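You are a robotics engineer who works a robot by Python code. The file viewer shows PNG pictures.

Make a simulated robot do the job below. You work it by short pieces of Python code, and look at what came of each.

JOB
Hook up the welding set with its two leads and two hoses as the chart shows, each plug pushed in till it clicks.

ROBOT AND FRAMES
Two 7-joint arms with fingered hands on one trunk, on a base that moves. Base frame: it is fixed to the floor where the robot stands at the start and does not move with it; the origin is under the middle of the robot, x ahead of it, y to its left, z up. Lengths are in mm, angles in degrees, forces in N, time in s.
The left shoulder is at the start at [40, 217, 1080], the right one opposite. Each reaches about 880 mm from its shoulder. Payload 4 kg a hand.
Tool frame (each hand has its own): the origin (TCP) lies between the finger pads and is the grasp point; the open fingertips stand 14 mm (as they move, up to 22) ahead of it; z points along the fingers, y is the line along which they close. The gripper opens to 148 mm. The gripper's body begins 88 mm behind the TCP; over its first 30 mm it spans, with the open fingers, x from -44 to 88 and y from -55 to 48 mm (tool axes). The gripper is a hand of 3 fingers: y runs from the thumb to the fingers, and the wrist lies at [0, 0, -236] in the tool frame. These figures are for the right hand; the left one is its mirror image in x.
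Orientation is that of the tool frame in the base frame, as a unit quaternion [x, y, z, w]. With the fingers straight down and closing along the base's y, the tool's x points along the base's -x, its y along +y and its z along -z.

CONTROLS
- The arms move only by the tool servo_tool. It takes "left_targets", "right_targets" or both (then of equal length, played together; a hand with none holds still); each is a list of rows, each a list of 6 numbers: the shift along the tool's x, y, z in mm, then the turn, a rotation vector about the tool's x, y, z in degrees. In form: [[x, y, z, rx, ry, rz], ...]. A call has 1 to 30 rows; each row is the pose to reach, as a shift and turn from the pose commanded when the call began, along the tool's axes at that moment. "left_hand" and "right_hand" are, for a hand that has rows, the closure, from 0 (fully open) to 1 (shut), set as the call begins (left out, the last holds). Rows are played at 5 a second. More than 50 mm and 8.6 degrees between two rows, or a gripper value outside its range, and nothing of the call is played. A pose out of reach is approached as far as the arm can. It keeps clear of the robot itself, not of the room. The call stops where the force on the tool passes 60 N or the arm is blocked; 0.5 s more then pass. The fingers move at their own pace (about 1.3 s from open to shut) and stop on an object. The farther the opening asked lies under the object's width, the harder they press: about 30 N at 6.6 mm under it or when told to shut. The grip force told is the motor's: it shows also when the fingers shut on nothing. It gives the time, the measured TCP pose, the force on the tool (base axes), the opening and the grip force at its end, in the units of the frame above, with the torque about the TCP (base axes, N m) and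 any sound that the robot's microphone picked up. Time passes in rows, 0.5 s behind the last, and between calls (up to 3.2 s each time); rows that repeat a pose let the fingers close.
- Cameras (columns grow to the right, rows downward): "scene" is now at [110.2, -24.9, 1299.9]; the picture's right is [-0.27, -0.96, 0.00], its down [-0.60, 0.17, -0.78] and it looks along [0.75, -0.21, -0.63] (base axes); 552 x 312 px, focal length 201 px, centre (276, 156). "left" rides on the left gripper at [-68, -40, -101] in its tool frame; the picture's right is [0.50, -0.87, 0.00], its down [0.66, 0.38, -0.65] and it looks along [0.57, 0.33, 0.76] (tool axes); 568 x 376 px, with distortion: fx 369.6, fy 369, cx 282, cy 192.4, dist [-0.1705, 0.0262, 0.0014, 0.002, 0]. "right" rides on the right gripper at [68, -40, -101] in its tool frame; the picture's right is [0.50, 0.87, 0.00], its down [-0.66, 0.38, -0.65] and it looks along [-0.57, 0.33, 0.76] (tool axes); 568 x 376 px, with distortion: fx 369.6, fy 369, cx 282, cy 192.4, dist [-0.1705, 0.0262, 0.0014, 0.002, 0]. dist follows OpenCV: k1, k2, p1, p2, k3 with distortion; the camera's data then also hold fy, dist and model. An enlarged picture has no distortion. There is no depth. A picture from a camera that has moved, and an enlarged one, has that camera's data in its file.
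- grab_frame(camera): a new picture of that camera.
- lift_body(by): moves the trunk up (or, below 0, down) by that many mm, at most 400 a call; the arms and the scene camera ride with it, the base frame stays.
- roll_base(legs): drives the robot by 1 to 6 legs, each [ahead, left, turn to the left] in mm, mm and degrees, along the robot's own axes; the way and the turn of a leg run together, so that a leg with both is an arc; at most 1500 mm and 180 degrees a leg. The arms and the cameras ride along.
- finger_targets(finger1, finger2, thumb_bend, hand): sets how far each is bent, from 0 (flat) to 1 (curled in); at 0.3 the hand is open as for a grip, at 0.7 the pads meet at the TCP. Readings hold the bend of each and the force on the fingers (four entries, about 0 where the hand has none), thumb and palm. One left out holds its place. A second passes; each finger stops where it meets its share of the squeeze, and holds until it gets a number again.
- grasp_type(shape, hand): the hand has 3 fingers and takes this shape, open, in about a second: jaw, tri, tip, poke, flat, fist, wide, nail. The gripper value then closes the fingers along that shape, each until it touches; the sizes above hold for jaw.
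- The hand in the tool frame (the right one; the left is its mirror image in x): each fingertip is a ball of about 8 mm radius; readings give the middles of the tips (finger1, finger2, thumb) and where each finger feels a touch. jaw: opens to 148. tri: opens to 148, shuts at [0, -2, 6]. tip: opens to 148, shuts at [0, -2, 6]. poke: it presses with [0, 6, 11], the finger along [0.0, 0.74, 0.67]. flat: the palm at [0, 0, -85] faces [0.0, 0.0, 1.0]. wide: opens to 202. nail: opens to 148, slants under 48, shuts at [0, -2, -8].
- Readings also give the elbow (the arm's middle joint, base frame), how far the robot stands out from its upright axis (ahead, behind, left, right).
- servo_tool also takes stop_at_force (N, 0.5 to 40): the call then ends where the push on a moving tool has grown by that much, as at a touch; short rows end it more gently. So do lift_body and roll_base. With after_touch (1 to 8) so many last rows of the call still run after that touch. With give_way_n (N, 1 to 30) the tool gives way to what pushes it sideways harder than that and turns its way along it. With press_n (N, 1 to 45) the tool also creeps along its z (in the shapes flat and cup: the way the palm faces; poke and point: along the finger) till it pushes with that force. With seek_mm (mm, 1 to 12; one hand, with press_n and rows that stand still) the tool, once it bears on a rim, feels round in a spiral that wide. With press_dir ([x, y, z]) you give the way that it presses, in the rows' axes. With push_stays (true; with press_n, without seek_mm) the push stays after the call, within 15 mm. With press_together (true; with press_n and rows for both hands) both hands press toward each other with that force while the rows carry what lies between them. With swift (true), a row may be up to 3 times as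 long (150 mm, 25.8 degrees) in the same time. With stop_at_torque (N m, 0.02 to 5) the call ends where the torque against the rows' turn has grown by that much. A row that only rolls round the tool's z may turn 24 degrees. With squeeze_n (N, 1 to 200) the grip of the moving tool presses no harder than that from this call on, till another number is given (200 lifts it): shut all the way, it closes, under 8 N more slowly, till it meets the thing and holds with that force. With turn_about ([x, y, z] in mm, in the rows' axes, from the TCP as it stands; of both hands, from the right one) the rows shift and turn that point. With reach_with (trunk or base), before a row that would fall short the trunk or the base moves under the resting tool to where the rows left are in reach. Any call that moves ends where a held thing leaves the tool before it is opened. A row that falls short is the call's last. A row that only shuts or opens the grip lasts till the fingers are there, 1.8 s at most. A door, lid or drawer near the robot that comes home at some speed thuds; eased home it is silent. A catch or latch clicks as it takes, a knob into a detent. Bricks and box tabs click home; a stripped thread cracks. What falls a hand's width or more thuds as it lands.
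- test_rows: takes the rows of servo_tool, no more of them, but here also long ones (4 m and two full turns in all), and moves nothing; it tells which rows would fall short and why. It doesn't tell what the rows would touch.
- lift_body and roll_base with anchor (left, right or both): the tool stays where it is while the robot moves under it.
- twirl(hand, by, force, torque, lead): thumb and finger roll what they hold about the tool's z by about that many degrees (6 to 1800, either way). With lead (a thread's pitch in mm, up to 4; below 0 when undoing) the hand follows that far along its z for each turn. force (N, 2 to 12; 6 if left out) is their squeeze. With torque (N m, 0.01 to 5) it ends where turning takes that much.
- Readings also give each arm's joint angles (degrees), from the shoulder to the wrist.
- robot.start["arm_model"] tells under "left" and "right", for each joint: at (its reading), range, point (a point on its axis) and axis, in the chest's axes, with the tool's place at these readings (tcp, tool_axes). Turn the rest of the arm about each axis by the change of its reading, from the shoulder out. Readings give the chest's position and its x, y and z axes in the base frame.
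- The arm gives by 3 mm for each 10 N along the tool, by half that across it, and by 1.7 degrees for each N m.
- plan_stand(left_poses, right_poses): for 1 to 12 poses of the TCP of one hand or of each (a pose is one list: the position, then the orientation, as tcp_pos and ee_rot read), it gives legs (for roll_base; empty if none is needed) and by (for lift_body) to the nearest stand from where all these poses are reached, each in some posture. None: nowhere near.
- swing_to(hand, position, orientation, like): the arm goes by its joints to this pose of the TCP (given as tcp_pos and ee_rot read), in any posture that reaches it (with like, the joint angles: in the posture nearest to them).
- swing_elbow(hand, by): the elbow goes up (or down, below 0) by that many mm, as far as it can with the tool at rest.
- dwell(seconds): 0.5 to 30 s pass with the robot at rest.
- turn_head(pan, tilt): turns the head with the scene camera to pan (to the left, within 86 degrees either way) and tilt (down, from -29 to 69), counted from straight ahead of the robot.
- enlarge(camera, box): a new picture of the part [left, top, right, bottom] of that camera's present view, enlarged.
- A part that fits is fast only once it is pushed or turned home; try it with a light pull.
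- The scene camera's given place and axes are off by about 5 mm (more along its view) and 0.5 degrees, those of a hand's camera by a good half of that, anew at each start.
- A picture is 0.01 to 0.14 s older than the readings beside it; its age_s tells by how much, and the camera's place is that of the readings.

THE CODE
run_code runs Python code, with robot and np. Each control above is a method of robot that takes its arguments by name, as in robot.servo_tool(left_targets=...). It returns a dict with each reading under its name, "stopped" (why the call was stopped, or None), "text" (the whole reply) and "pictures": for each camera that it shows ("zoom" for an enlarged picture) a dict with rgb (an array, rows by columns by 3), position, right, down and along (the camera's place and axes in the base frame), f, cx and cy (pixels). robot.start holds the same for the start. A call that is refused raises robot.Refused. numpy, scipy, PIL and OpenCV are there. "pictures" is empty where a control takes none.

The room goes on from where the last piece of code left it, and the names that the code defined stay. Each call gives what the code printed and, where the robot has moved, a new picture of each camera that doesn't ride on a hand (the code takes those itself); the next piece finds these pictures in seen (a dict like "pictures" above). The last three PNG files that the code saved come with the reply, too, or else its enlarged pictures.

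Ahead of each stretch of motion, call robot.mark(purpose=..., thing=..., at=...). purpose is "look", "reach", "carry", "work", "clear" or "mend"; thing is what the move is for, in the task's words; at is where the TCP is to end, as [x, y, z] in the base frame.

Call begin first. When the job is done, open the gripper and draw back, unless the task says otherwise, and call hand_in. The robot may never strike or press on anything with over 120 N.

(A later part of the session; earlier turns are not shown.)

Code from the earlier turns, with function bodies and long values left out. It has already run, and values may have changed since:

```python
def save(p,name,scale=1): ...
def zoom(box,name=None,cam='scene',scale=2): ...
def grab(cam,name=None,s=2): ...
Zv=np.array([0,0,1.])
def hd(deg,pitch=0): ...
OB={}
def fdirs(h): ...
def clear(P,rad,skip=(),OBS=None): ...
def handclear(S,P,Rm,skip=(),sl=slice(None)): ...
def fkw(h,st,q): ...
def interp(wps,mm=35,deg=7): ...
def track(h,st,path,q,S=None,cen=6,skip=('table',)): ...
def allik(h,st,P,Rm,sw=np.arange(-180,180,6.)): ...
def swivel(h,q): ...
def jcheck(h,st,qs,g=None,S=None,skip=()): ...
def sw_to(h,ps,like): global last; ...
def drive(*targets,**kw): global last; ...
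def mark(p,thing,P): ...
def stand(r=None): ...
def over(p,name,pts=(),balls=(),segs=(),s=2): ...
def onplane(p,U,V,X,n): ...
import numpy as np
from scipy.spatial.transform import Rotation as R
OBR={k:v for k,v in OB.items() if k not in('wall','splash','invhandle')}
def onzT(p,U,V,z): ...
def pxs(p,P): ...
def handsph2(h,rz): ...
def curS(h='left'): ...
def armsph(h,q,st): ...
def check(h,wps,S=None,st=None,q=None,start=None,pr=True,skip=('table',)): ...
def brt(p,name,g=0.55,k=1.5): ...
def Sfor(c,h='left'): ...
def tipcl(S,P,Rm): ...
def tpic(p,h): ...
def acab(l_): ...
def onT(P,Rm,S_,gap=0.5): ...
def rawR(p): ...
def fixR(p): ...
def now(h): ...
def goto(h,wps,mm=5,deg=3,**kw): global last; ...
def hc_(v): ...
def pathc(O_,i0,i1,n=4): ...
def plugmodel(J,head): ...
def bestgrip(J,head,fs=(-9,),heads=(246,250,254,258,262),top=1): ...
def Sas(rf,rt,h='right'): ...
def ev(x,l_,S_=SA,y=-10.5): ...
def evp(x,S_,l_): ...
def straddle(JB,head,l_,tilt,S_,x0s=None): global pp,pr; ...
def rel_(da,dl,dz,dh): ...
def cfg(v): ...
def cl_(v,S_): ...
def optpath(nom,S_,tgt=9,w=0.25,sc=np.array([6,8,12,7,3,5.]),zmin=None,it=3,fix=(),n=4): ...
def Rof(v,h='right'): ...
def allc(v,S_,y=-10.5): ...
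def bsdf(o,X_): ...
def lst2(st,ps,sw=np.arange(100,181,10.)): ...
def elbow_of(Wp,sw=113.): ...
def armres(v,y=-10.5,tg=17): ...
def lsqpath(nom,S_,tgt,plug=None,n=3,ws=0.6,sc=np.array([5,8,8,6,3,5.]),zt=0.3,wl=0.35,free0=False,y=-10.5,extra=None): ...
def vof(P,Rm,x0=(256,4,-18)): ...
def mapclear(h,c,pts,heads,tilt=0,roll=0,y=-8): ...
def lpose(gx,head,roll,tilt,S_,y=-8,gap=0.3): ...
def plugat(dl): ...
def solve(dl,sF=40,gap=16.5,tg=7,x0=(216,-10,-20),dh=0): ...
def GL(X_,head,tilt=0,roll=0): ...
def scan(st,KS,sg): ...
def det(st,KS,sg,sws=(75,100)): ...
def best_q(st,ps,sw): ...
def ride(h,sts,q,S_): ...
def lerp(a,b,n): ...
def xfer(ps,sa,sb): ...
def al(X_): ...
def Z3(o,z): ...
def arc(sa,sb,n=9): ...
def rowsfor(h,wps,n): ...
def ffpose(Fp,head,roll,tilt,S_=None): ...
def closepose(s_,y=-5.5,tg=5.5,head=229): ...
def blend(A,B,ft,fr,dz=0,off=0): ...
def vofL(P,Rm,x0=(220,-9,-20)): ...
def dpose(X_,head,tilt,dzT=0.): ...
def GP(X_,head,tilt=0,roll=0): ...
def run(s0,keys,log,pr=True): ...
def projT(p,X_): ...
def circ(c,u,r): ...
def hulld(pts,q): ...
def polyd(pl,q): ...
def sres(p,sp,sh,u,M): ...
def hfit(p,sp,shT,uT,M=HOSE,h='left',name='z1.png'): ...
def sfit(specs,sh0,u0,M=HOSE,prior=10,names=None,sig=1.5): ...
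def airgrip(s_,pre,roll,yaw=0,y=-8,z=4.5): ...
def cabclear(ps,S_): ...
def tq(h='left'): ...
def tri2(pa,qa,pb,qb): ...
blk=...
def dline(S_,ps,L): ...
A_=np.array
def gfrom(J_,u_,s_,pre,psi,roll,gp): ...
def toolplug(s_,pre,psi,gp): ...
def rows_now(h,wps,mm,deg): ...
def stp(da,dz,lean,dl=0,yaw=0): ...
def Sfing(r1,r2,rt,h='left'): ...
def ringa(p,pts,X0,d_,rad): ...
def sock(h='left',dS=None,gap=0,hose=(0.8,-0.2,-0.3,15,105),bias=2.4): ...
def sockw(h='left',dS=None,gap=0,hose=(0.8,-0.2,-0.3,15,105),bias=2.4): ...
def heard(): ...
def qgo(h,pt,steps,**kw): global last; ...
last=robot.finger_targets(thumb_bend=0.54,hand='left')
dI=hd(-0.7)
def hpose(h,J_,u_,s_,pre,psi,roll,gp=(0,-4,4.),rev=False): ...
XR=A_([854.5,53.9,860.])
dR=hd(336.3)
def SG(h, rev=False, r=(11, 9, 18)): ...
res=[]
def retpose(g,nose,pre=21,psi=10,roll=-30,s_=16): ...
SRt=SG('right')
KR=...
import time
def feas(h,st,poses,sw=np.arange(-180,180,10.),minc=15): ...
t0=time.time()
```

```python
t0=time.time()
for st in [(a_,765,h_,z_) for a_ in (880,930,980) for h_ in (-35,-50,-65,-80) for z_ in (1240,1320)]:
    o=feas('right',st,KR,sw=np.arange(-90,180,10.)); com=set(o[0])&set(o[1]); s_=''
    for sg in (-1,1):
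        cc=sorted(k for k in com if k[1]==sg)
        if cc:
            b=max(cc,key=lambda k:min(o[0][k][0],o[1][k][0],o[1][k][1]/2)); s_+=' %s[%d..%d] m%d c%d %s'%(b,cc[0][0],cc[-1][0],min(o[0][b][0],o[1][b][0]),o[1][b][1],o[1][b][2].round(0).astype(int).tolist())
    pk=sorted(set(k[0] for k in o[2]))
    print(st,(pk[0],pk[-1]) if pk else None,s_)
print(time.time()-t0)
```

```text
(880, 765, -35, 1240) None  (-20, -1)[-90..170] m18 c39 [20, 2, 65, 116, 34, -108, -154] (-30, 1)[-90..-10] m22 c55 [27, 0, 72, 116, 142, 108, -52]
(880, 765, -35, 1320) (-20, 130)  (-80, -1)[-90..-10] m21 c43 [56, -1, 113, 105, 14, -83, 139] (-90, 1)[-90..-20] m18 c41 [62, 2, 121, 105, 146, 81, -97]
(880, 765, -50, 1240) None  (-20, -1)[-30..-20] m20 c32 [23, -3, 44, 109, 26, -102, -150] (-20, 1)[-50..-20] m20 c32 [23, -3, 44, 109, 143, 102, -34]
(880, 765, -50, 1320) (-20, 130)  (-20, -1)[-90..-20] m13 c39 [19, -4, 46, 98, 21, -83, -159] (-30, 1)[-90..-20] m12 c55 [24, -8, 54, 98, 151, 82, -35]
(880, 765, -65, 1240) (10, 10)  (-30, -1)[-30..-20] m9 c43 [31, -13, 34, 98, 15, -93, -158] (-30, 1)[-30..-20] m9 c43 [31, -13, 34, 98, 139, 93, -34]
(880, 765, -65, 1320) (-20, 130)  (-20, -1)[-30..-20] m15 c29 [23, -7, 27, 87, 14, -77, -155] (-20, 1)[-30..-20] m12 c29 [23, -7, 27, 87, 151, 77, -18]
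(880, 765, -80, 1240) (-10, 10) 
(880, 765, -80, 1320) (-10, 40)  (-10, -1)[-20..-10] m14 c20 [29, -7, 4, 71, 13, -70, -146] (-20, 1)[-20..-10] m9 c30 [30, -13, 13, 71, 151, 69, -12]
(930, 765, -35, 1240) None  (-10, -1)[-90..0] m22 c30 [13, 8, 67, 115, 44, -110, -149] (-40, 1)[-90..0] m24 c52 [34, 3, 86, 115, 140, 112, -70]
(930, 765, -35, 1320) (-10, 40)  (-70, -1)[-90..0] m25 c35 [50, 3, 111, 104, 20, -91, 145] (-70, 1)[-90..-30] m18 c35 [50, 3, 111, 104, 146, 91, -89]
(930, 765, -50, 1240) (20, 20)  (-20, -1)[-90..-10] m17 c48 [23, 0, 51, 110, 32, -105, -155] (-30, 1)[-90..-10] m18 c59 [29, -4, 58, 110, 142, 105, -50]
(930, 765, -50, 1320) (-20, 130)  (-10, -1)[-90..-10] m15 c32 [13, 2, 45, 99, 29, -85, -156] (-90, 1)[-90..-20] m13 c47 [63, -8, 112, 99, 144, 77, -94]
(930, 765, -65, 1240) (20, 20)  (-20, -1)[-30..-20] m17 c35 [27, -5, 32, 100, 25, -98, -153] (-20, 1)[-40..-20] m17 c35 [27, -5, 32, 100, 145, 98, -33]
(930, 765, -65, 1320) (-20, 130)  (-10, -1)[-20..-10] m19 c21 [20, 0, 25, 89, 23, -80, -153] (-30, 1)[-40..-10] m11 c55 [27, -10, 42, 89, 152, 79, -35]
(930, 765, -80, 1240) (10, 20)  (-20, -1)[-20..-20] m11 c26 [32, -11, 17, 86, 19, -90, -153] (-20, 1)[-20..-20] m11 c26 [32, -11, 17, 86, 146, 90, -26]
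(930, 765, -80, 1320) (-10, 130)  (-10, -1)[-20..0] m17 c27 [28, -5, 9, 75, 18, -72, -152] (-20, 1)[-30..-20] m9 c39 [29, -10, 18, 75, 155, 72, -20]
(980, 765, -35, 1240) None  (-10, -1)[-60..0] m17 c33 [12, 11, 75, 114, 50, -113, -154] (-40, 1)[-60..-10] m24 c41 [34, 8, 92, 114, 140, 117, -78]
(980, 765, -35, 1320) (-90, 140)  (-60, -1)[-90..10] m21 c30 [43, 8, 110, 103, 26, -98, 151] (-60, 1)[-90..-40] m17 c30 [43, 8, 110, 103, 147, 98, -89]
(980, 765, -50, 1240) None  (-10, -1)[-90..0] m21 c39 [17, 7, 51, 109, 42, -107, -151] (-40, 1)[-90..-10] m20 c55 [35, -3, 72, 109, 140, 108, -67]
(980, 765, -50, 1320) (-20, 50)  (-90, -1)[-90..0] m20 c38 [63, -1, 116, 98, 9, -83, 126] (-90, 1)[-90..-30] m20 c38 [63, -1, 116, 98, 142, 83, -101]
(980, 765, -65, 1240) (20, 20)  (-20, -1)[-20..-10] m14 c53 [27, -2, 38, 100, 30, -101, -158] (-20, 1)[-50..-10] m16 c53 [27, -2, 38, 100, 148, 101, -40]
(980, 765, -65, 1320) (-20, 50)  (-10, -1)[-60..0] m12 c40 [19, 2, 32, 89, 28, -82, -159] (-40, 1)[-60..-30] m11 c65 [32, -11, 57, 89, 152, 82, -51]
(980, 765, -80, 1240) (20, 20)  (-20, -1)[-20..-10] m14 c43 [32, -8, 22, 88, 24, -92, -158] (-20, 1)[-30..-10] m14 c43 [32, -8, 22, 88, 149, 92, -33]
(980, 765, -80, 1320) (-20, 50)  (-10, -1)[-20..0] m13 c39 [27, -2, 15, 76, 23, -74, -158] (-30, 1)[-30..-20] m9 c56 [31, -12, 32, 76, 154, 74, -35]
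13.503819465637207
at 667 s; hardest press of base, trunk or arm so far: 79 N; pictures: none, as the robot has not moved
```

```python
st=(930,765,-55,1300)
for nm,ps in (('ret',KR[1]),('pick',KR[2])):
    print(nm)
    for s,q_,m in allik('right',st,*ps,sw=np.arange(-60,181,20.)):
        if m<-12: continue
        S_,W=armsph('right',q_,st); c=clear(S_[:,:3],S_[:,3]); print('  ',int(s),int(m),q_.round(0).astype(int).tolist(),c[0].__round__(),c[1],c[2])
S_,W=armsph('right',np.array([20,-3,45,100,150,88,-35.]),st); print(S_.round(0).tolist())
```

```text
ret
   -60 8 [44, -15, 80, 99, 13, -84, 162] 59 cooler 11
   -60 8 [44, -15, 80, 99, 144, 84, -66] 59 cooler 11
   -40 12 [31, -11, 62, 99, 148, 87, -50] 66 ribL 11
   -20 10 [21, -3, 46, 99, 26, -88, -161] 50 chartbase 19
   -20 10 [21, -3, 46, 99, 154, 88, -33] 50 chartbase 19
   0 27 [12, 8, 31, 99, 31, -87, -144] -6 chartbase 18
   0 4 [12, 8, 31, 99, 160, 87, -15] -6 chartbase 18
   20 42 [7, 20, 17, 99, 35, -84, -128] -21 chartbase 18
   40 45 [4, 33, 3, 99, 38, -79, -112] -37 ribL 21
   60 45 [6, 46, -13, 99, 39, -73, -96] -47 board 17
   80 45 [14, 58, -35, 99, 38, -66, -80] -44 board 19
   100 45 [36, 66, -70, 99, 35, -60, -62] -42 board 19
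   120 32 [69, 66, -114, 99, 29, -54, -43] -39 board 19
pick
   -20 8 [3, -15, 18, 118, 59, -147, -109] 100 table 17
   -20 8 [3, -15, 18, 118, 120, 147, -47] 100 table 17
   0 21 [0, 0, 4, 118, 69, -142, -93] 80 table 17
   0 21 [0, 0, 4, 118, 138, 142, -24] 80 table 17
   20 25 [1, 15, -10, 118, 73, -130, -83] 30 chartbase 18
   20 5 [1, 15, -10, 118, 159, 130, 3] 30 chartbase 18
   40 25 [5, 29, -25, 118, 73, -115, -75] -5 chartbase 17
   60 25 [16, 41, -44, 118, 72, -99, -68] -32 board 6
   80 25 [33, 49, -70, 118, 68, -82, -61] -59 board 6
   80 5 [33, 49, -70, 118, -159, 82, 72] -59 board 6
   100 25 [56, 50, -102, 118, 62, -66, -52] -65 board 6
   100 10 [56, 50, -102, 118, -153, 66, 93] -65 board 6
   120 17 [76, 44, -130, 118, 53, -50, -38] -26 board 6
   120 10 [76, 44, -130, 118, -154, 50, 116] -26 board 6
[[776.0, 608.0, 1301.0, 62.0], [790.0, 588.0, 1245.0, 55.0], [804.0, 568.0, 1189.0, 55.0], [817.0, 548.0, 1133.0, 55.0], [831.0, 528.0, 1077.0, 55.0], [845.0, 507.0, 1021.0, 55.0], [858.0, 487.0, 965.0, 62.0], [849.0, 443.0, 978.0, 45.0], [839.0, 400.0, 990.0, 45.0], [829.0, 356.0, 1003.0, 45.0], [820.0, 312.0, 1016.0, 45.0], [810.0, 268.0, 1029.0, 50.0], [801.0, 225.0, 1041.0, 50.0], [805.0, 578.0, 1189.0, 50.0], [822.0, 560.0, 1123.0, 50.0], [839.0, 543.0, 1057.0, 50.0], [853.0, 528.0, 1001.0, 50.0], [855.0, 437.0, 954.0, 50.0], [848.0, 412.0, 964.0, 50.0], [842.0, 386.0, 975.0, 50.0], [835.0, 361.0, 985.0, 42.0], [829.0, 335.0, 996.0, 42.0], [822.0, 310.0, 1006.0, 42.0], [816.0, 284.0, 1017.0, 42.0], [809.0, 259.0, 1027.0, 42.0]]
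at 667 s; hardest press of base, trunk or arm so far: 79 N; pictures: none, as the robot has not moved
```

```python
t0=time.time()
def summ(o,idx):
    com=set(o[idx[0]]); 
    for i in idx[1:]: com&=set(o[i])
    s_=''
    for sg in (-1,1):
        cc=sorted(k for k in com if k[1]==sg)
        if cc:
            sc=lambda k:min(min(o[i][k][0],o[i][k][1]/1.5) for i in idx)
            b=max(cc,key=sc); s_+=' %s n%d sc%d %s'%(b,len(cc),sc(b),o[idx[-1]][b][2].round(0).astype(int).tolist())
    return s_
for st in [(a_,l_,h_,1320) for a_ in (780,860,940) for l_ in (770,860) for h_ in (10,-10,-30)]:
    o=feas('right',st,KR[:3],sw=np.arange(-180,180,15.))
    print(st,'RET',summ(o,(0,1)),'| ALL',summ(o,(0,1,2)))
print(time.time()-t0)
```

```text
(780, 770, 10, 1320) RET  (0, -1) n2 sc15 [-3, 7, 110, 104, 40, -88, -156] (-45, 1) n3 sc10 [24, 24, 136, 104, 152, 95, -71] | ALL  (0, -1) n1 sc10 [-2, -13, 81, 126, 68, -138, -108] (-45, 1) n2 sc10 [32, -7, 117, 126, 114, 140, -81]
(780, 770, -10, 1320) RET  (-75, -1) n5 sc21 [51, 15, 125, 108, 17, -84, 145] (-75, 1) n7 sc16 [51, 15, 125, 108, 148, 84, -84] | ALL  (-15, -1) n3 sc9 [2, -14, 54, 123, 55, -136, -108] (-90, 1) n3 sc7 [59, -16, 123, 123, 116, 106, -82]
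(780, 770, -30, 1320) RET  (-105, -1) n5 sc19 [71, 1, 127, 103, 6, -65, 120] (-90, 1) n7 sc15 [63, -4, 116, 103, 148, 69, -82] | ALL 
(780, 860, 10, 1320) RET  (-150, -1) n2 sc28 [141, 91, 104, 84, -17, -50, 69] (-150, 1) n3 sc21 [-38, 89, -77, 84, 137, 50, -137] | ALL  (0, -1) n1 sc12 [0, 1, 87, 113, 71, -142, -111] (-45, 1) n2 sc11 [31, 7, 116, 113, 108, 140, -83]
(780, 860, -10, 1320) RET  (-75, -1) n5 sc25 [50, 26, 122, 89, 5, -73, 146] (-75, 1) n6 sc19 [50, 26, 122, 89, 144, 73, -75] | ALL  (-90, -1) n4 sc11 [62, -1, 122, 111, -9, -102, 161] (-90, 1) n6 sc17 [62, -1, 122, 111, 108, 102, -82]
(780, 860, -30, 1320) RET  (-90, -1) n6 sc29 [64, 7, 114, 83, -7, -58, 139] (-90, 1) n8 sc21 [64, 7, 114, 83, 142, 58, -72] | ALL  (-15, -1) n3 sc15 [14, -5, 34, 101, 49, -130, -110] (-30, 1) n3 sc10 [21, -12, 46, 101, 124, 129, -37]
(860, 770, 10, 1320) RET  (-135, -1) n2 sc30 [140, 96, 96, 100, -8, -77, 76] (-135, 1) n1 sc23 [-40, 84, -84, 100, 129, 77, -148] | ALL  (15, -1) n1 sc7 [-9, -16, 91, 128, 77, -138, -115]
(860, 770, -10, 1320) RET  (-180, -1) n5 sc24 [12, 94, -102, 107, -2, -61, 29] (-60, 1) n5 sc16 [39, 20, 127, 107, 148, 97, -86] | ALL  (0, -1) n2 sc9 [-8, -13, 61, 128, 67, -137, -109] (-75, 1) n3 sc12 [50, -10, 125, 128, 112, 124, -100]
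(860, 770, -30, 1320) RET  (-90, -1) n5 sc24 [62, 6, 123, 105, 12, -81, 129] (-90, 1) n7 sc18 [62, 6, 123, 105, 146, 81, -97] | ALL  (-15, -1) n1 sc9 [-2, -13, 36, 122, 56, -137, -109] (-15, 1) n1 sc6 [-2, -13, 36, 122, 133, 137, -33]
(860, 860, 10, 1320) RET  (-135, -1) n4 sc28 [-37, 83, -91, 80, -21, -60, 85] (-135, 1) n1 sc28 [-37, 83, -91, 80, 127, 60, -127] | ALL  (30, -1) n3 sc20 [-22, -1, 81, 114, 81, -126, -110]
(860, 860, -10, 1320) RET  (-180, -1) n5 sc31 [-23, 94, -67, 88, -12, -41, 32] (-75, 1) n5 sc17 [46, 34, 130, 88, 143, 81, -86] | ALL  (0, -1) n3 sc12 [-1, -1, 67, 116, 71, -142, -111] (-75, 1) n5 sc17 [52, 3, 121, 116, 105, 120, -97]
(860, 860, -30, 1320) RET  (-90, -1) n6 sc28 [63, 15, 119, 86, -1, -68, 132] (-90, 1) n7 sc22 [63, 15, 119, 86, 142, 68, -85] | ALL  (-105, -1) n4 sc11 [71, -11, 126, 109, -20, -89, 145] (-105, 1) n4 sc11 [71, -11, 126, 109, 108, 89, -88]
(940, 770, 10, 1320) RET  (-120, -1) n5 sc29 [140, 104, 84, 92, -10, -85, 89] (-120, 1) n2 sc29 [140, 104, 84, 92, 121, 85, -140] | ALL  (-135, -1) n2 sc12 [-5, 80, -112, 125, -28, -72, 60] (-135, 1) n1 sc11 [-5, 80, -112, 125, 112, 72, -160]
(940, 770, -10, 1320) RET  (15, -1) n3 sc13 [-13, 8, 94, 102, 52, -85, -158] (-45, 1) n2 sc12 [25, 23, 130, 102, 151, 105, -86] | ALL  (15, -1) n1 sc8 [-14, -15, 72, 129, 77, -138, -117] (-45, 1) n2 sc12 [33, -9, 122, 129, 104, 151, -115]
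(940, 770, -30, 1320) RET  (-60, -1) n6 sc19 [43, 8, 111, 104, 25, -96, 152] (-90, 1) n6 sc18 [61, 19, 129, 104, 140, 91, -110] | ALL  (0, -1) n2 sc13 [-10, -9, 43, 127, 68, -139, -110] (-105, 1) n1 sc10 [67, -9, 137, 127, 113, 102, -115]
(940, 860, 10, 1320) RET  (-120, -1) n7 sc28 [141, 106, 80, 71, -21, -68, 99] (-120, 1) n5 sc28 [141, 106, 80, 71, 121, 68, -119] | ALL  (60, -1) n4 sc16 [-43, -3, 73, 112, 84, -103, -118] (75, 1) n1 sc8 [-53, 2, 63, 112, -149, 88, 12]
(940, 860, -10, 1320) RET  (-165, -1) n6 sc33 [10, 92, -113, 83, -28, -46, 54] (-165, 1) n4 sc14 [10, 92, -113, 83, 128, 46, -150] | ALL  (30, -1) n3 sc19 [-22, 4, 63, 117, 81, -127, -110] (-60, 1) n3 sc14 [42, 8, 124, 117, 99, 137, -113]
(940, 860, -30, 1320) RET  (-75, -1) n8 sc31 [52, 21, 115, 84, 8, -80, 140] (-90, 1) n6 sc22 [61, 25, 124, 84, 139, 75, -95] | ALL  (-90, -1) n6 sc17 [62, -6, 121, 114, -8, -106, 146] (-90, 1) n5 sc17 [62, -6, 121, 114, 104, 106, -101]
6.210659027099609
at 667 s; hardest press of base, trunk or arm so far: 79 N; pictures: none, as the robot has not moved
```

```python
def show(h,st,poses,names,sw=np.arange(60,271,15.),sgs=(-1,1)):
    o=feas(h,st,poses,sw=sw)
    for nm,r in zip(names,o):
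        for sg in sgs:
            print('  ',nm,sg,' '.join('%d:m%d,c%d,%d'%(k[0],v[0],v[1],v[2][6]) for k,v in sorted(r.items()) if k[1]==sg))
    return o
for st in [(900,840,-10,1320),(980,840,-10,1320),(980,880,-25,1320),(900,900,10,1320)]:
    print(st); o=show('right',st,[KR[2],KR[1]],['pick','ret'])
```

```text
(900, 840, -10, 1320)
   pick -1 60:m24,c52,-94 270:m10,c77,138
   pick 1 270:m10,c77,-113
   ret -1 180:m6,c47,31 195:m9,c65,49
   ret 1 195:m9,c65,-156
(980, 840, -10, 1320)
   pick -1 60:m24,c87,-110 75:m15,c80,-106 90:m8,c29,-102
   pick 1 75:m9,c80,21 90:m8,c29,36
   ret -1 
   ret 1 
(980, 880, -25, 1320)
   pick -1 60:m31,c69,-102 75:m28,c45,-99 135:m19,c18,-69 255:m10,c88,121 270:m18,c80,136
   pick 1 75:m12,c45,31 135:m19,c18,94 255:m10,c88,-114 270:m18,c80,-111
   ret -1 255:m8,c54,112 270:m16,c47,125
   ret 1 255:m8,c54,-106 270:m16,c47,-97
(900, 900, 10, 1320)
   pick -1 60:m22,c95,-113 75:m13,c88,-111
   pick 1 60:m6,c95,5 75:m13,c88,19
   ret -1 60:m18,c23,-150 75:m11,c15,-143 210:m8,c65,82 225:m41,c65,93 240:m32,c61,103
   ret 1 60:m18,c23,4 75:m11,c15,15 210:m8,c65,-120 225:m41,c65,-114 240:m32,c61,-108
at 667 s; hardest press of base, trunk or arm so far: 79 N; pictures: none, as the robot has not moved
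```

```python
def kp(J_,head,pitch,roll,pre=17,psi=8,s_=16): return hpose('right',A_(J_,float),hd(head,pitch),s_,pre,psi,roll)
pathR=[KR[2],kp((960,345,880),-5,0,-8),kp((850,220,915),-18,-3,-25),kp((800,115,895),-23,-5,-35),KR[0],KR[1]]
print([('%d%s%d'%(c[0],c[1][:4],c[2])) for c in [handclear(SRt,*p,('table',)) for p in interp(pathR,35,10)]])
dense=interp(pathR,45,12)
def scoreR(st,sws=np.arange(-120,240,30.)):
    out=[]
    for s,q_,m in allik('right',st,*pathR[0],sw=sws):
        if m<8: continue
        S_,W=armsph('right',q_,st)
        if clear(S_[:,:3],S_[:,3])[0]<20: continue
        o=track('right',st,dense,q_,S=SRt,skip=('table',),cen=0)
        if o['err']<1.5: out.append((round(min(o['marg'],m,o['arm'][0]/1.5)),int(s),q_.round(0).astype(int).tolist(),o['q'][-1].round(0).astype(int).tolist(),round(o['arm'][0]),o['arm'][1]))
    return max(out) if out else None
t0=time.time(); RS=[]
for st in [(a_,l_,h_,1320) for a_ in (820,900,980) for l_ in (780,880) for h_ in (10,-15,-40,-65)]:
    r_=scoreR(st); RS.append((r_[0] if r_ else -99,st,r_))
    if time.time()-t0>100: break
RS.sort(key=lambda x:-x[0])
for r_ in RS[:12]: print(r_[1:])
print(time.time()-t0,len(RS))
```

```text
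['98cool32', '100cool18', '97cool18', '68cool18', '42cool18', '26cool18', '30cool18', '37cool9', '27cool11', '26cool11', '26cool11', '17torc4', '13torc4', '8torc4', '2cool11']
((820, 880, -15, 1320), (20, -90, [62, 0, 121, 109, 106, 102, -86], [48, 25, 117, 84, 144, 74, -72], 59, 'cooler'))
((980, 880, -15, 1320), (18, -60, [42, 10, 121, 113, 97, 136, -114], [31, 39, 129, 76, 146, 86, -84], 44, 'cooler'))
((900, 880, 10, 1320), (17, 60, [-43, 4, 68, 110, 83, -100, -112], [-43, 18, 89, 70, 60, -56, -151], 26, 'ribL'))
((900, 880, -15, 1320), (17, -90, [61, 11, 129, 113, 103, 107, -104], [46, 35, 127, 82, 142, 79, -86], 48, 'cooler'))
((980, 880, -40, 1320), (13, -90, [62, -10, 115, 108, 102, 104, -99], [55, 18, 108, 74, 142, 73, -80], 57, 'cooler'))
((980, 880, -65, 1320), (13, 0, [17, 2, 7, 91, 62, -130, -116], [34, 24, 0, 54, 36, -59, -146], 20, 'ribL'))
((820, 880, 10, 1320), (12, 30, [-22, 5, 75, 111, 79, -123, -105], [-30, 19, 92, 77, 47, -66, -144], 17, 'ribL'))
((900, 880, -40, 1320), (12, -120, [79, -9, 135, 103, 105, 74, -89], [68, 14, 121, 76, 138, 59, -87], 64, 'cooler'))
((980, 780, 10, 1320), (11, -120, [2, 76, -129, 121, -31, -81, 71], [-22, 68, -128, 84, -3, -92, 106], 36, 'cooler'))
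((820, 880, -40, 1320), (10, -30, [23, -13, 40, 96, 125, 128, -39], [30, 9, 53, 74, 153, 71, -20], 40, 'ribL'))
((980, 780, -65, 1320), (9, 0, [3, 0, 2, 110, 143, 136, -28], [29, -6, 48, 86, 155, 80, -41], 32, 'chartbase'))
((900, 880, -65, 1320), (8, 0, [22, -1, -2, 84, 151, 122, -17], [42, 3, 33, 52, 156, 59, -16], 34, 'ribL'))
13.208410739898682 24
at 667 s; hardest press of base, trunk or arm so far: 79 N; pictures: none, as the robot has not moved
```

```python
rng=np.random.default_rng(1); t0=time.time(); RS2=[]
def scoreR2(st,sws=np.arange(-150,210,15.)):
    out={}
    for s,q_,m in allik('right',st,*pathR[0],sw=sws):
        if m<12: continue
        S_,W=armsph('right',q_,st)
        if clear(S_[:,:3],S_[:,3])[0]<25: continue
        o=track('right',st,dense,q_,S=SRt,skip=('table',),cen=0)
        if o['err']<1.5:
            fam=(int(np.sign(q_[5])),'up' if q_[1]>55 else ('back' if s>0 else 'fwd')); v=(round(min(o['marg'],m,o['arm'][0]/1.5)),int(s),q_.round(0).astype(int).tolist(),o['q'][-1].round(0).astype(int).tolist(),round(o['arm'][0]),o['arm'][1])
            if fam not in out or v>out[fam]: out[fam]=v
    return out
while time.time()-t0<150:
    st=(int(rng.uniform(760,1000)),int(rng.uniform(770,980)),int(rng.uniform(-50,25)),int(rng.uniform(1230,1330)))
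    for fam,v in scoreR2(st).items(): RS2.append((fam,v[0],st,v))
for fam in sorted(set(r[0] for r in RS2)):
    print(fam)
    for r_ in sorted([r for r in RS2 if r[0]==fam],key=lambda x:-x[1])[:4]: print('  ',r_[2],r_[3])
```

```text
(-1, 'back')
   (909, 933, -4, 1321) (19, 45, [-30, 17, 60, 103, 82, -111, -111], [-29, 33, 79, 62, 54, -57, -153], 29, 'ribL')
   (953, 972, -38, 1278) (19, 15, [10, 22, 30, 94, 80, -137, -105], [20, 44, 29, 51, 44, -62, -151], 28, 'ribL')
   (873, 938, -1, 1286) (19, 30, [-20, 16, 70, 107, 87, -131, -102], [-24, 33, 88, 68, 49, -69, -151], 29, 'ribL')
   (973, 924, -19, 1278) (19, 45, [-27, 25, 50, 111, 90, -120, -102], [-18, 38, 70, 71, 54, -70, -150], 28, 'chartbase')
(-1, 'fwd')
   (841, 953, -18, 1238) (24, -105, [80, 12, 121, 107, -34, -93, 147], [65, 37, 115, 74, -15, -69, 144], 61, 'cooler')
   (871, 955, -26, 1232) (23, -105, [81, 5, 119, 105, -36, -93, 147], [68, 31, 110, 72, -16, -68, 145], 62, 'cooler')
   (953, 972, -38, 1278) (22, -105, [76, 3, 121, 94, -37, -89, 144], [63, 31, 110, 51, -21, -57, 145], 66, 'chartbase')
   (852, 977, -19, 1259) (22, -105, [78, 15, 123, 99, -36, -90, 147], [61, 41, 117, 63, -18, -62, 146], 66, 'chartbase')
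(-1, 'up')
   (853, 974, -3, 1299) (33, 165, [4, 97, -81, 97, -89, -3, 83], [-17, 87, -85, 54, -60, -23, 84], 66, 'chartbase')
   (808, 977, 6, 1265) (32, 180, [-8, 103, -82, 99, -91, -17, 102], [-6, 88, -115, 57, -53, -34, 103], 66, 'chartbase')
   (795, 942, 1, 1308) (29, 165, [-24, 96, -54, 101, -22, -8, 25], [-17, 90, -83, 66, -34, -26, 62], 66, 'chartbase')
   (993, 932, 9, 1305) (29, -135, [133, 93, 101, 98, -62, -61, 94], [127, 118, 92, 37, -44, -54, 118], 64, 'cooler')
(1, 'back')
   (981, 909, -37, 1274) (9, 15, [1, 16, 36, 110, 149, 149, -37], [32, 23, 77, 74, 155, 85, -49], 65, 'chartbase')
   (826, 885, -8, 1279) (8, 15, [-8, 11, 57, 116, 149, 145, -24], [15, 25, 97, 88, 156, 90, -41], 22, 'chartbase')
   (878, 879, -14, 1284) (8, 15, [-8, 9, 55, 118, 149, 146, -30], [18, 24, 97, 88, 156, 91, -47], 41, 'chartbase')
   (903, 962, 1, 1280) (7, 15, [-12, 15, 86, 102, 150, 148, -47], [2, 48, 133, 56, 157, 77, -55], 66, 'chartbase')
(1, 'fwd')
   (798, 973, -11, 1241) (30, -90, [70, 15, 113, 101, 90, 106, -83], [51, 41, 110, 68, 133, 71, -58], 65, 'cooler')
   (852, 977, -19, 1259) (30, -90, [69, 10, 113, 99, 92, 105, -86], [53, 38, 108, 63, 134, 68, -60], 66, 'chartbase')
   (871, 955, -26, 1232) (26, -105, [81, 5, 119, 105, 89, 93, -88], [66, 30, 108, 72, 127, 69, -71], 62, 'cooler')
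   (841, 953, -18, 1238) (25, -75, [61, 4, 102, 107, 88, 124, -89], [45, 32, 98, 74, 138, 81, -56], 63, 'cooler')
(1, 'up')
   (808, 977, 6, 1265) (32, 180, [-8, 103, -82, 99, 81, 17, -86], [-10, 88, -111, 57, 109, 34, -94], 66, 'chartbase')
   (993, 932, 9, 1305) (29, -135, [133, 93, 101, 98, 85, 61, -119], [127, 118, 92, 37, 107, 54, -91], 64, 'cooler')
   (853, 974, -3, 1299) (29, 165, [4, 97, -81, 97, 90, 3, -98], [-18, 87, -83, 54, 109, 23, -107], 66, 'chartbase')
   (903, 962, 1, 1280) (28, 195, [-32, 101, -70, 102, 89, 32, -106], [-36, 85, -86, 56, 108, 41, -100], 66, 'chartbase')
at 667 s; hardest press of base, trunk or arm so far: 79 N; pictures: none, as the robot has not moved
```

```python
ZS=zoom([120,0,340,140],'z0.png')
segs=[]
for a_ in range(100,1400,200): segs.append([A_([a_,l_,0.]) for l_ in np.linspace(500,2100,9)])
for l_ in range(500,2200,400): segs.append([A_([a_,l_,0.]) for a_ in np.linspace(100,1300,9)])
over(ZS,'z1.png',segs=segs)
print(last['robot x, y, heading'],stand())
```

```text
[30.4, -593.7, -5.0] (np.float64(219.50509901522244), np.float64(-546.7229948370561), np.float64(13.906060997216503), np.float64(1292.3))
at 667 s; hardest press of base, trunk or arm so far: 79 N; pictures: z0.png, z1.png
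```

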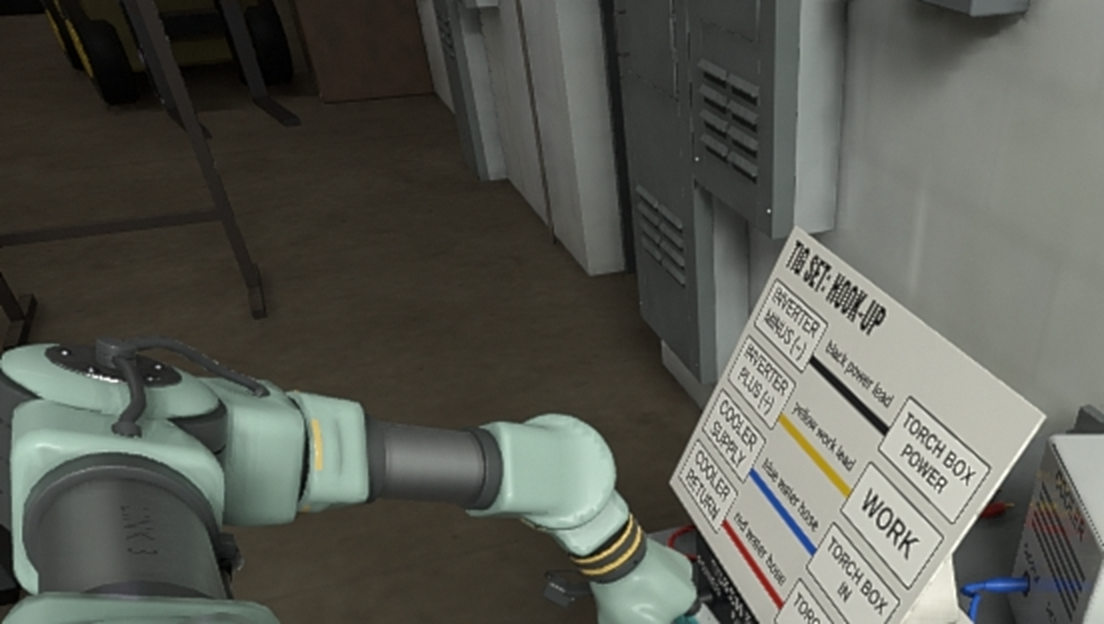

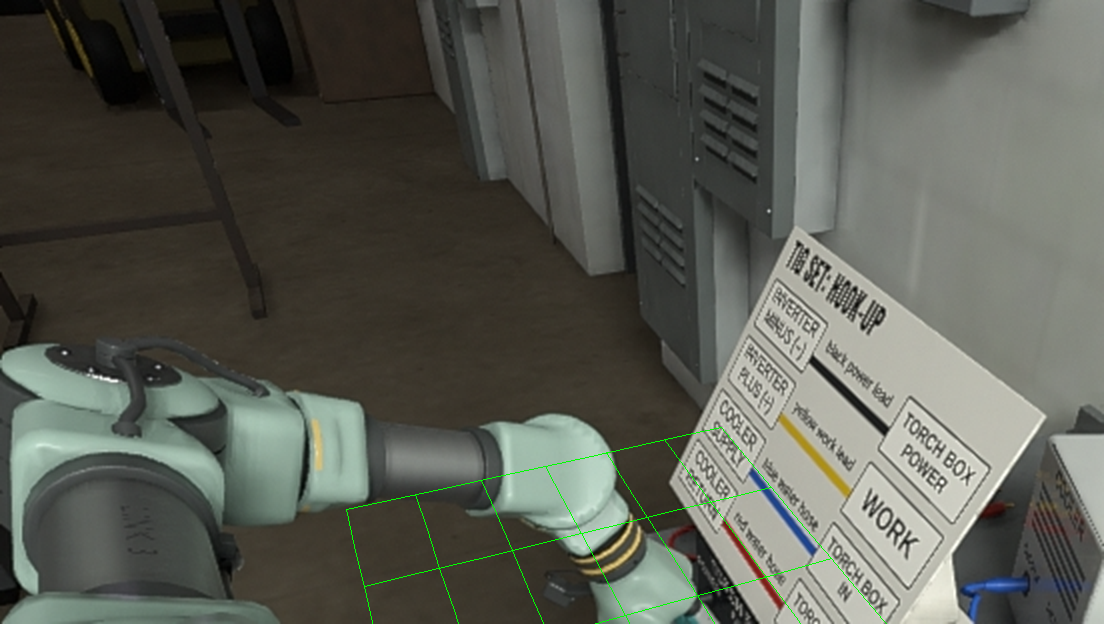

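```python
ea=A_([1.,0,0])
for q in [(835,230),(848,5),(1030,12),(750,300)]: print(q,onplane(ZS,*q,A_([1310.,0,0]),ea).round(0))
P_=onplane(ZS,835,230,A_([1310.,0,0]),ea); print('front corner',onplane(ZS,772,240,P_,A_([0,1.,0])).round(0))
P_=onplane(ZS,1030,12,A_([1310.,0,0]),ea); print('upper box',onplane(ZS,972,17,P_,A_([0,1.,0])).round(0))
print(last['left_joint angles'],last['right_joint angles'],last['stands out'])
```

```text
(835, 230) [1310. 1412.  817.]
(848, 5) [1310. 1413. 1215.]
(1030, 12) [1310.  864. 1274.]
(750, 300) [1310. 1879.  498.]
front corner [1156. 1412.  817.]
upper box [1210.  864. 1274.]
[6.1, 87.7, -31.8, 87.6, 118.8, -50.5, -117.6] [71.4, 102.1, -101.0, 133.5, -122.8, 81.0, -37.1] [440.0, 276.0, 686.0, 647.0]
at 667 s; hardest press of base, trunk or arm so far: 79 N; pictures: none, as the robot has not moved
```

```python
I3=np.eye(3)
OB['cab']=('b',A_([1233.,1700,1300]),I3,A_([80.,290,490])); OB['cab2']=('b',A_([1260.,1050,1500]),I3,A_([55.,190,230]))
t0=time.time(); RS3=[]
for a_ in (800,850,900):
  for l_ in (900,940,980):
    for h_ in (-8,0,8):
      for z_ in (1292,):
        st=(a_,l_,h_,z_)
        for s,q_,m in allik('right',st,*pathR[0],sw=np.arange(165,226,10.)):
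            if m<15 or q_[5]>-22 or q_[1]<55 or q_[2]>0: continue
            o=track('right',st,dense,q_,S=SRt,skip=('table',),cen=0)
            if o['err']<1.5: RS3.append((round(min(o['marg'],m,o['arm'][0]/1.5)),st,int(s),q_.round(0).astype(int).tolist(),o['q'][-1].round(0).astype(int).tolist(),round(o['arm'][0]),o['arm'][1]))
RS3.sort(key=lambda x:-x[0])
for r_ in RS3[:12]: print(r_)
print(time.time()-t0)
```

```text
(36, (800, 980, 8, 1292), 185, [-20, 99, -74, 94, -87, -22, 105], [-24, 82, -98, 49, -55, -33, 108], 66, 'chartbase')
(35, (850, 980, 8, 1292), 195, [-19, 98, -84, 95, -81, -32, 102], [-27, 78, -107, 45, -51, -41, 117], 66, 'chartbase')
(34, (900, 980, 0, 1292), 185, [-9, 99, -86, 97, -88, -22, 95], [-14, 81, -112, 46, -56, -39, 110], 66, 'chartbase')
(28, (900, 940, 8, 1292), 205, [-20, 96, -91, 104, -66, -42, 89], [-29, 78, -111, 57, -35, -54, 110], 65, 'cooler')
(27, (800, 940, 8, 1292), 185, [-25, 100, -70, 103, -63, -23, 81], [-30, 88, -89, 66, -39, -38, 89], 66, 'chartbase')
(27, (850, 940, 8, 1292), 195, [-22, 98, -80, 104, -65, -33, 85], [-29, 84, -100, 62, -38, -46, 99], 66, 'chartbase')
(27, (900, 980, 8, 1292), 205, [-17, 96, -94, 95, -77, -42, 102], [-32, 71, -116, 37, -43, -49, 127], 66, 'chartbase')
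(26, (900, 940, 0, 1292), 185, [-8, 99, -86, 106, -65, -23, 71], [-13, 87, -108, 63, -43, -43, 91], 66, 'chartbase')
(21, (850, 980, 0, 1292), 185, [-45, 102, -49, 97, -84, -22, 98], [-40, 85, -67, 52, -64, -26, 94], 66, 'chartbase')
(20, (900, 900, 8, 1292), 205, [-21, 96, -89, 111, -54, -45, 76], [-28, 82, -108, 71, -28, -60, 99], 62, 'cooler')
(20, (900, 980, 0, 1292), 195, [-46, 101, -57, 97, -80, -32, 98], [-43, 81, -72, 46, -66, -33, 105], 66, 'chartbase')
(19, (800, 900, 8, 1292), 185, [-31, 100, -63, 111, -44, -28, 64], [-35, 91, -83, 78, -27, -45, 79], 66, 'chartbase')
2.8420257568359375
at 667 s; hardest press of base, trunk or arm so far: 79 N; pictures: none, as the robot has not moved
```

```python
stR=(860,960,6,1292); st0=stand()
trav=(A_([960,540,950.]),pathR[0][1])
cands=[(m,int(s),q_) for s,q_,m in allik('right',stR,*trav,sw=np.arange(170,230,5.)) if q_[5]<0 and q_[1]>55 and q_[2]<0 and m>8]
for m,s,q_ in cands:
    o=track('right',stR,interp([trav,pathR[0]],30,10)+dense,q_,S=SRt,skip=('table',),cen=0)
    print(s,int(m),q_.round(0).astype(int).tolist(),'->',o['marg'],round(o['arm'][0]),o['err'],o['q'][len(interp([trav,pathR[0]],30,10))-1].round(0),o['q'][-1].round(0))
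```

```text
at 667 s; hardest press of base, trunk or arm so far: 79 N; pictures: none, as the robot has not moved
```

```python
qp=[q_ for s,q_,m in allik('right',stR,*pathR[0],sw=np.array([195.])) if q_[5]<0 and q_[1]>55 and q_[2]<0][0]; print(qp)
for tp in ([975,500,900],[1000,520,880],[1040,520,900],[1000,470,900]):
    trav=(A_(tp,float),pathR[0][1])
    o=track('right',stR,interp([pathR[0],trav],20,10),qp,S=SRt,skip=('table',),cen=0); print(tp,{k:v for k,v in o.items() if k!='q'},o['q'][-1].round(0),round(swivel('right',o['q'][-1])))
    S_,W=armsph('right',o['q'][-1],stR); print('   elbow',W[3].round(0),'wrist',W[5].round(0))
```

```text
[-30.3  99.  -72.2 100.3 -72.4 -32.1  92.3]
[975, 500, 900] {'err': 0.0, 'arm': (126.4, 'cooler', 12, 0), 'hand': (109.8, 'cooler', 32, 0), 'marg': 6} [-33. 110. -75. 138. -36. -54.  61.] -157
   elbow [1017.  404. 1369.] wrist [ 914.  500. 1128.]
[1000, 520, 880] {'err': 0.0, 'arm': (128.3, 'cooler', 12, 0), 'hand': (111.2, 'cooler', 32, 0), 'marg': 5} [-34. 106. -65. 139. -23. -52.  51.] -167
   elbow [1012.  399. 1348.] wrist [ 939.  520. 1108.]
[1040, 520, 900] {'err': 0.0, 'arm': (127.0, 'cooler', 12, 0), 'hand': (108.6, 'cooler', 32, 0), 'marg': 4} [-37. 113. -58. 140. -19. -48.  51.] -173
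   elbow [1041.  413. 1378.] wrist [ 979.  520. 1128.]
[1000, 470, 900] {'err': 0.0, 'arm': (127.2, 'cooler', 12, 0), 'hand': (109.1, 'cooler', 32, 0), 'marg': 12} [-32. 113. -73. 132. -41. -45.  67.] -162
   elbow [1026.  411. 1386.] wrist [ 939.  470. 1128.]
at 667 s; hardest press of base, trunk or arm so far: 79 N; pictures: none, as the robot has not moved
```

```python
trav=(A_([1000,470,905.]),pathR[0][1])
o=track('right',stR,interp([pathR[0],trav],20,10),qp,S=SRt,skip=('table',),cen=0); qT=o['q'][-1]; print(qT)
q0=np.array(last['right_joint angles']); qs=[q0+(qT-q0)*t for t in np.linspace(0,1,13)]
ca,ch,pl=jcheck('right',st0,qs,S=Sfor(1.0,'right')); print(ca,ch); print(pl[:,:3].round(0).tolist())
travW=xfer(trav,stR,st0); print(travW[0])
PL,RL=now('left'); Q0=R.from_rotvec(Zv*np.radians(st0[2])).as_matrix()
tuckP=A_([st0[0],st0[1],0])+Q0@A_([190,470,1000.]); tuckR=R.from_rotvec(Zv*np.radians(25)).as_matrix()@R.from_rotvec(np.cross(Zv,dI)*np.radians(15)).as_matrix()@RL
wl=[(PL+A_([-70,-20,35.]),RL),(tuckP,tuckR)]; print(tuckP)
oL=check('left',wl,S=curS('left'),skip=()); qL=oL['q'][-1]
z_=st0[3]; route=[st0,(110,-440,6,z_),(110,720,6,z_),(380,1010,6,z_),(760,1010,6,z_),(860,960,6,z_)]
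sts=[s for a_,b_ in zip(route[:-1],route[1:]) for s in arc(a_,b_,12)]
for h,q_,S_ in (('right',qT,Sfor(0.7,'right')),('left',qL,curS('left'))):
    rd=ride(h,sts,q_,S_); print(h,min(r[0] for r in rd),min(r[1] for r in rd),rd[-1], min(dline(S_,fkw(h,s,q_),blk) for s in sts))
```

```text
[-31.9 113.6 -73.2 132.8 -41.8 -45.6  67.9]
(295.0, 'table', 12, 5) (110.3, 'table', 14, 8)
[[511.0, -924.0, 951.0], [490.0, -909.0, 940.0], [472.0, -895.0, 932.0], [458.0, -884.0, 928.0], [448.0, -876.0, 925.0], [442.0, -874.0, 923.0], [439.0, -877.0, 920.0], [438.0, -887.0, 917.0], [437.0, -902.0, 913.0], [437.0, -924.0, 908.0], [435.0, -950.0, 905.0], [431.0, -980.0, 904.0], [426.0, -1013.0, 905.0]]
[  425.6 -1012.8   905.3]
[ 291.   -44.8 1000. ]
check {'err': 0.3, 'arm': (211.5, 'board', 12, 0), 'hand': (64.0, 'board', 14, 0), 'marg': 5} [ -20.  134.  -59.  139.  134.   12. -123.] sw 176
right (46.7, 'board') (42.9, 'board') ((197.0, 'board'), (82.1, 'table'), [1000.0, 470.0, 905.0]) (np.float64(115.1), 14)
left (146.1, 'cab') (117.1, 'cab') ((146.1, 'cab'), (117.1, 'cab'), [1000.0, 1447.0, 1000.0]) (np.float64(228.4), 7)
at 667 s; hardest press of base, trunk or arm so far: 79 N; pictures: none, as the robot has not moved
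```

```python
tuckP=A_([st0[0],st0[1],0])+Q0@A_([185,600,930.]); wl=[(PL+A_([-70,-5,15.]),RL),(tuckP,tuckR)]
oL=check('left',wl,S=curS('left'),skip=()); qL=oL['q'][-1]
rd=ride('left',sts,qL,curS('left')); print(min(r[0] for r in rd),min(r[1] for r in rd),rd[-1])
if oL['ok'] and min(r[1] for r in rd)[0]>60:
    mark('clear','blue hose plug in TORCH BOX IN',tuckP)
    goto('left',wl,mm=28,deg=6)
    if not last['stopped']:
        mark('reach','red hose plug',A_([990,360,850.]))
        sw_to('right',(travW[0]+A_([0,0,8.]),travW[1]),[float(x) for x in qT]); print(last['right_joint angles'],last['stands out'],stand())
```

```text
check {'err': 0.3, 'arm': (212.2, 'board', 12, 0), 'hand': (66.8, 'board', 14, 0), 'marg': 17} [  -1.  115.  -70.  108.  147.  -14. -135.] sw 161
(164.7, 'cab') (135.8, 'cab') ((164.7, 'cab'), (135.8, 'cab'), [981.0, 1576.0, 930.0])
left stop None t 668.9 P [257.5  78.9 929.6] F [-0.1 -1.1 -0.1] T [ 0. -0.  0.] q [   3.  114.  -71.  109.  142.  -15. -129.] sw 159 elbow [ 126.    8. 1419.] 
  >> left joints allow a turn about the tool's z of: [70.0, -320.0]
  >> hardest press of base, trunk or arm so far: 79 N
  >> stops so far: 2
left tips [[-11.2, 5.7, 5.6], [6.8, 3.7, 5.9], [0.4, -38.3, 6.8]] bend [0.68, 0.7, 0.54] ff [0.0, 0.1, 0.0, 0.0, 0.0, 0.0] w 30.6 gf 0.2
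right stop None t 673.4 P [  425.  -1011.6   912.9] F [-0.5  0.2  0.8] T [-0.  0.  0.] q [-32. 115. -75. 134. -44. -47.  70.] sw -160 elbow [  468. -1059.  1397.] err [-0.6  1.2 -0.4] 0.18
  >> hardest press of base, trunk or arm so far: 79 N
  >> stops so far: 2
[-31.8, 115.4, -75.1, 134.1, -43.8, -47.4, 70.5] [276.0, 276.0, 676.0, 625.0] (np.float64(218.4942444276008), np.float64(-546.8578021168458), np.float64(13.906060997216503), np.float64(1289.9))
at 673 s; hardest press of base, trunk or arm so far: 79 N; pictures: scene
```

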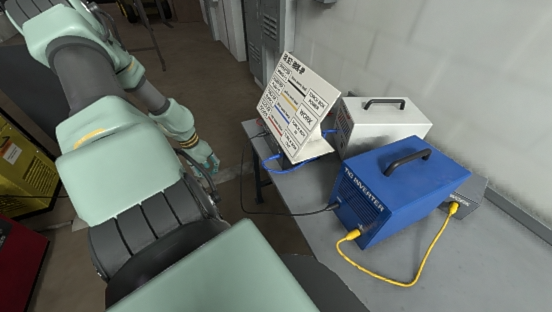

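```python
drive((110,-440,6),(110,720,6),(380,1010,6))
print(stand(),last['stopped'])
if not last['stopped']:
    last=robot.turn_head(pan=-70,tilt=42)
    ps=grab('scene'); save(ps,'z0.png',2)
```

```text
stand [ 353.5 1078.3    6.6 1298.4] None chest [ 357.5 1078.7 1298.4] [0.0105, 0.0375, 0.9992] []
(np.float64(353.4872609932305), np.float64(1078.2590834798912), np.float64(6.6060609972165025), np.float64(1298.4)) None
at 686 s; hardest press of base, trunk or arm so far: 79 N; pictures: scene, z0.png
```

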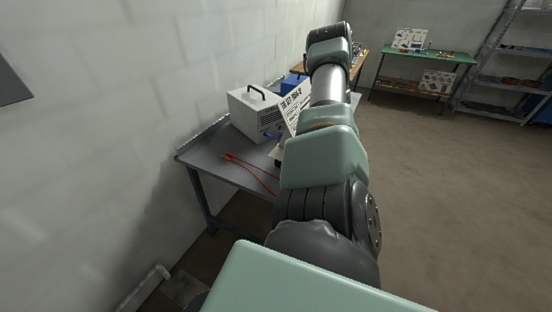

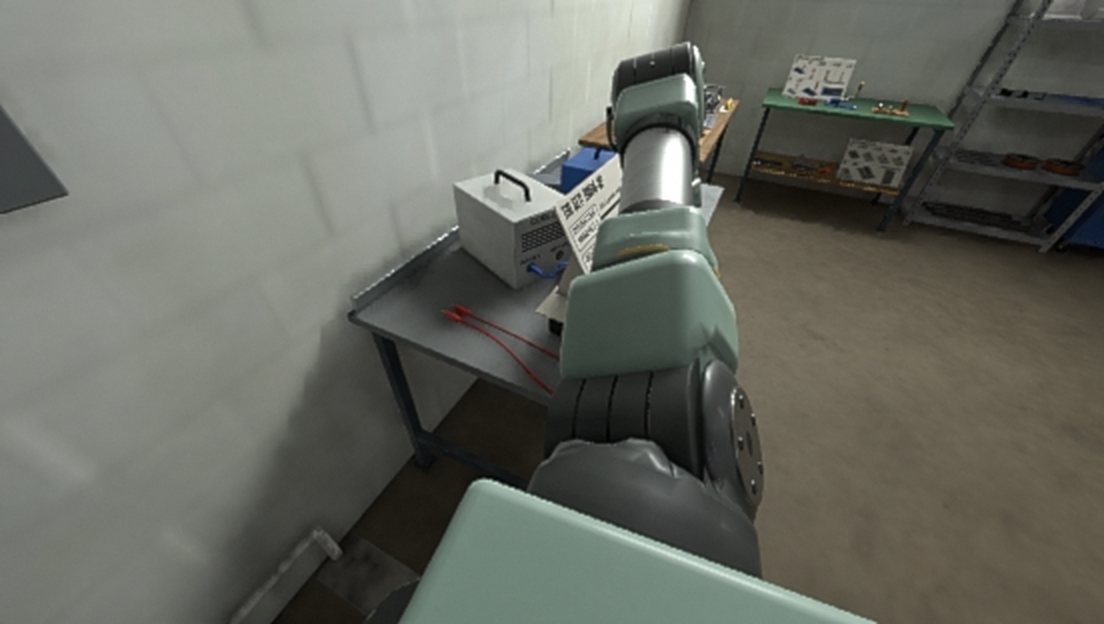

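```python
ZS=zoom([205,140,290,205],'z0.png'); print(ZS['position'],stand())
print([onzT(ps,*q,z).round(0) for q,z in (((340,555),0),((270,622),0),((330,535),60))] if False else [onzT(ps,x,y,z).round(0) for x,y,z in ((340,555,0),(270,622,0),(330,535,60))])
pr=grab('right'); brt(pr,'z2.png')
ZC=zoom([250,120,295,150],'z3.png'); brt(ZC,'z3.png')
```

```text
[ 721.9  820.8 1516.3] (np.float64(353.15684315018524), np.float64(1076.1375689150111), np.float64(6.6060609972165025), np.float64(1296.9))
[array([1262.,  856.,    0.]), array([1302., 1081.,    0.]), array([1307.,  834.,   60.])]
at 686 s; hardest press of base, trunk or arm so far: 79 N; pictures: z0.png, z2.png, z3.png
```

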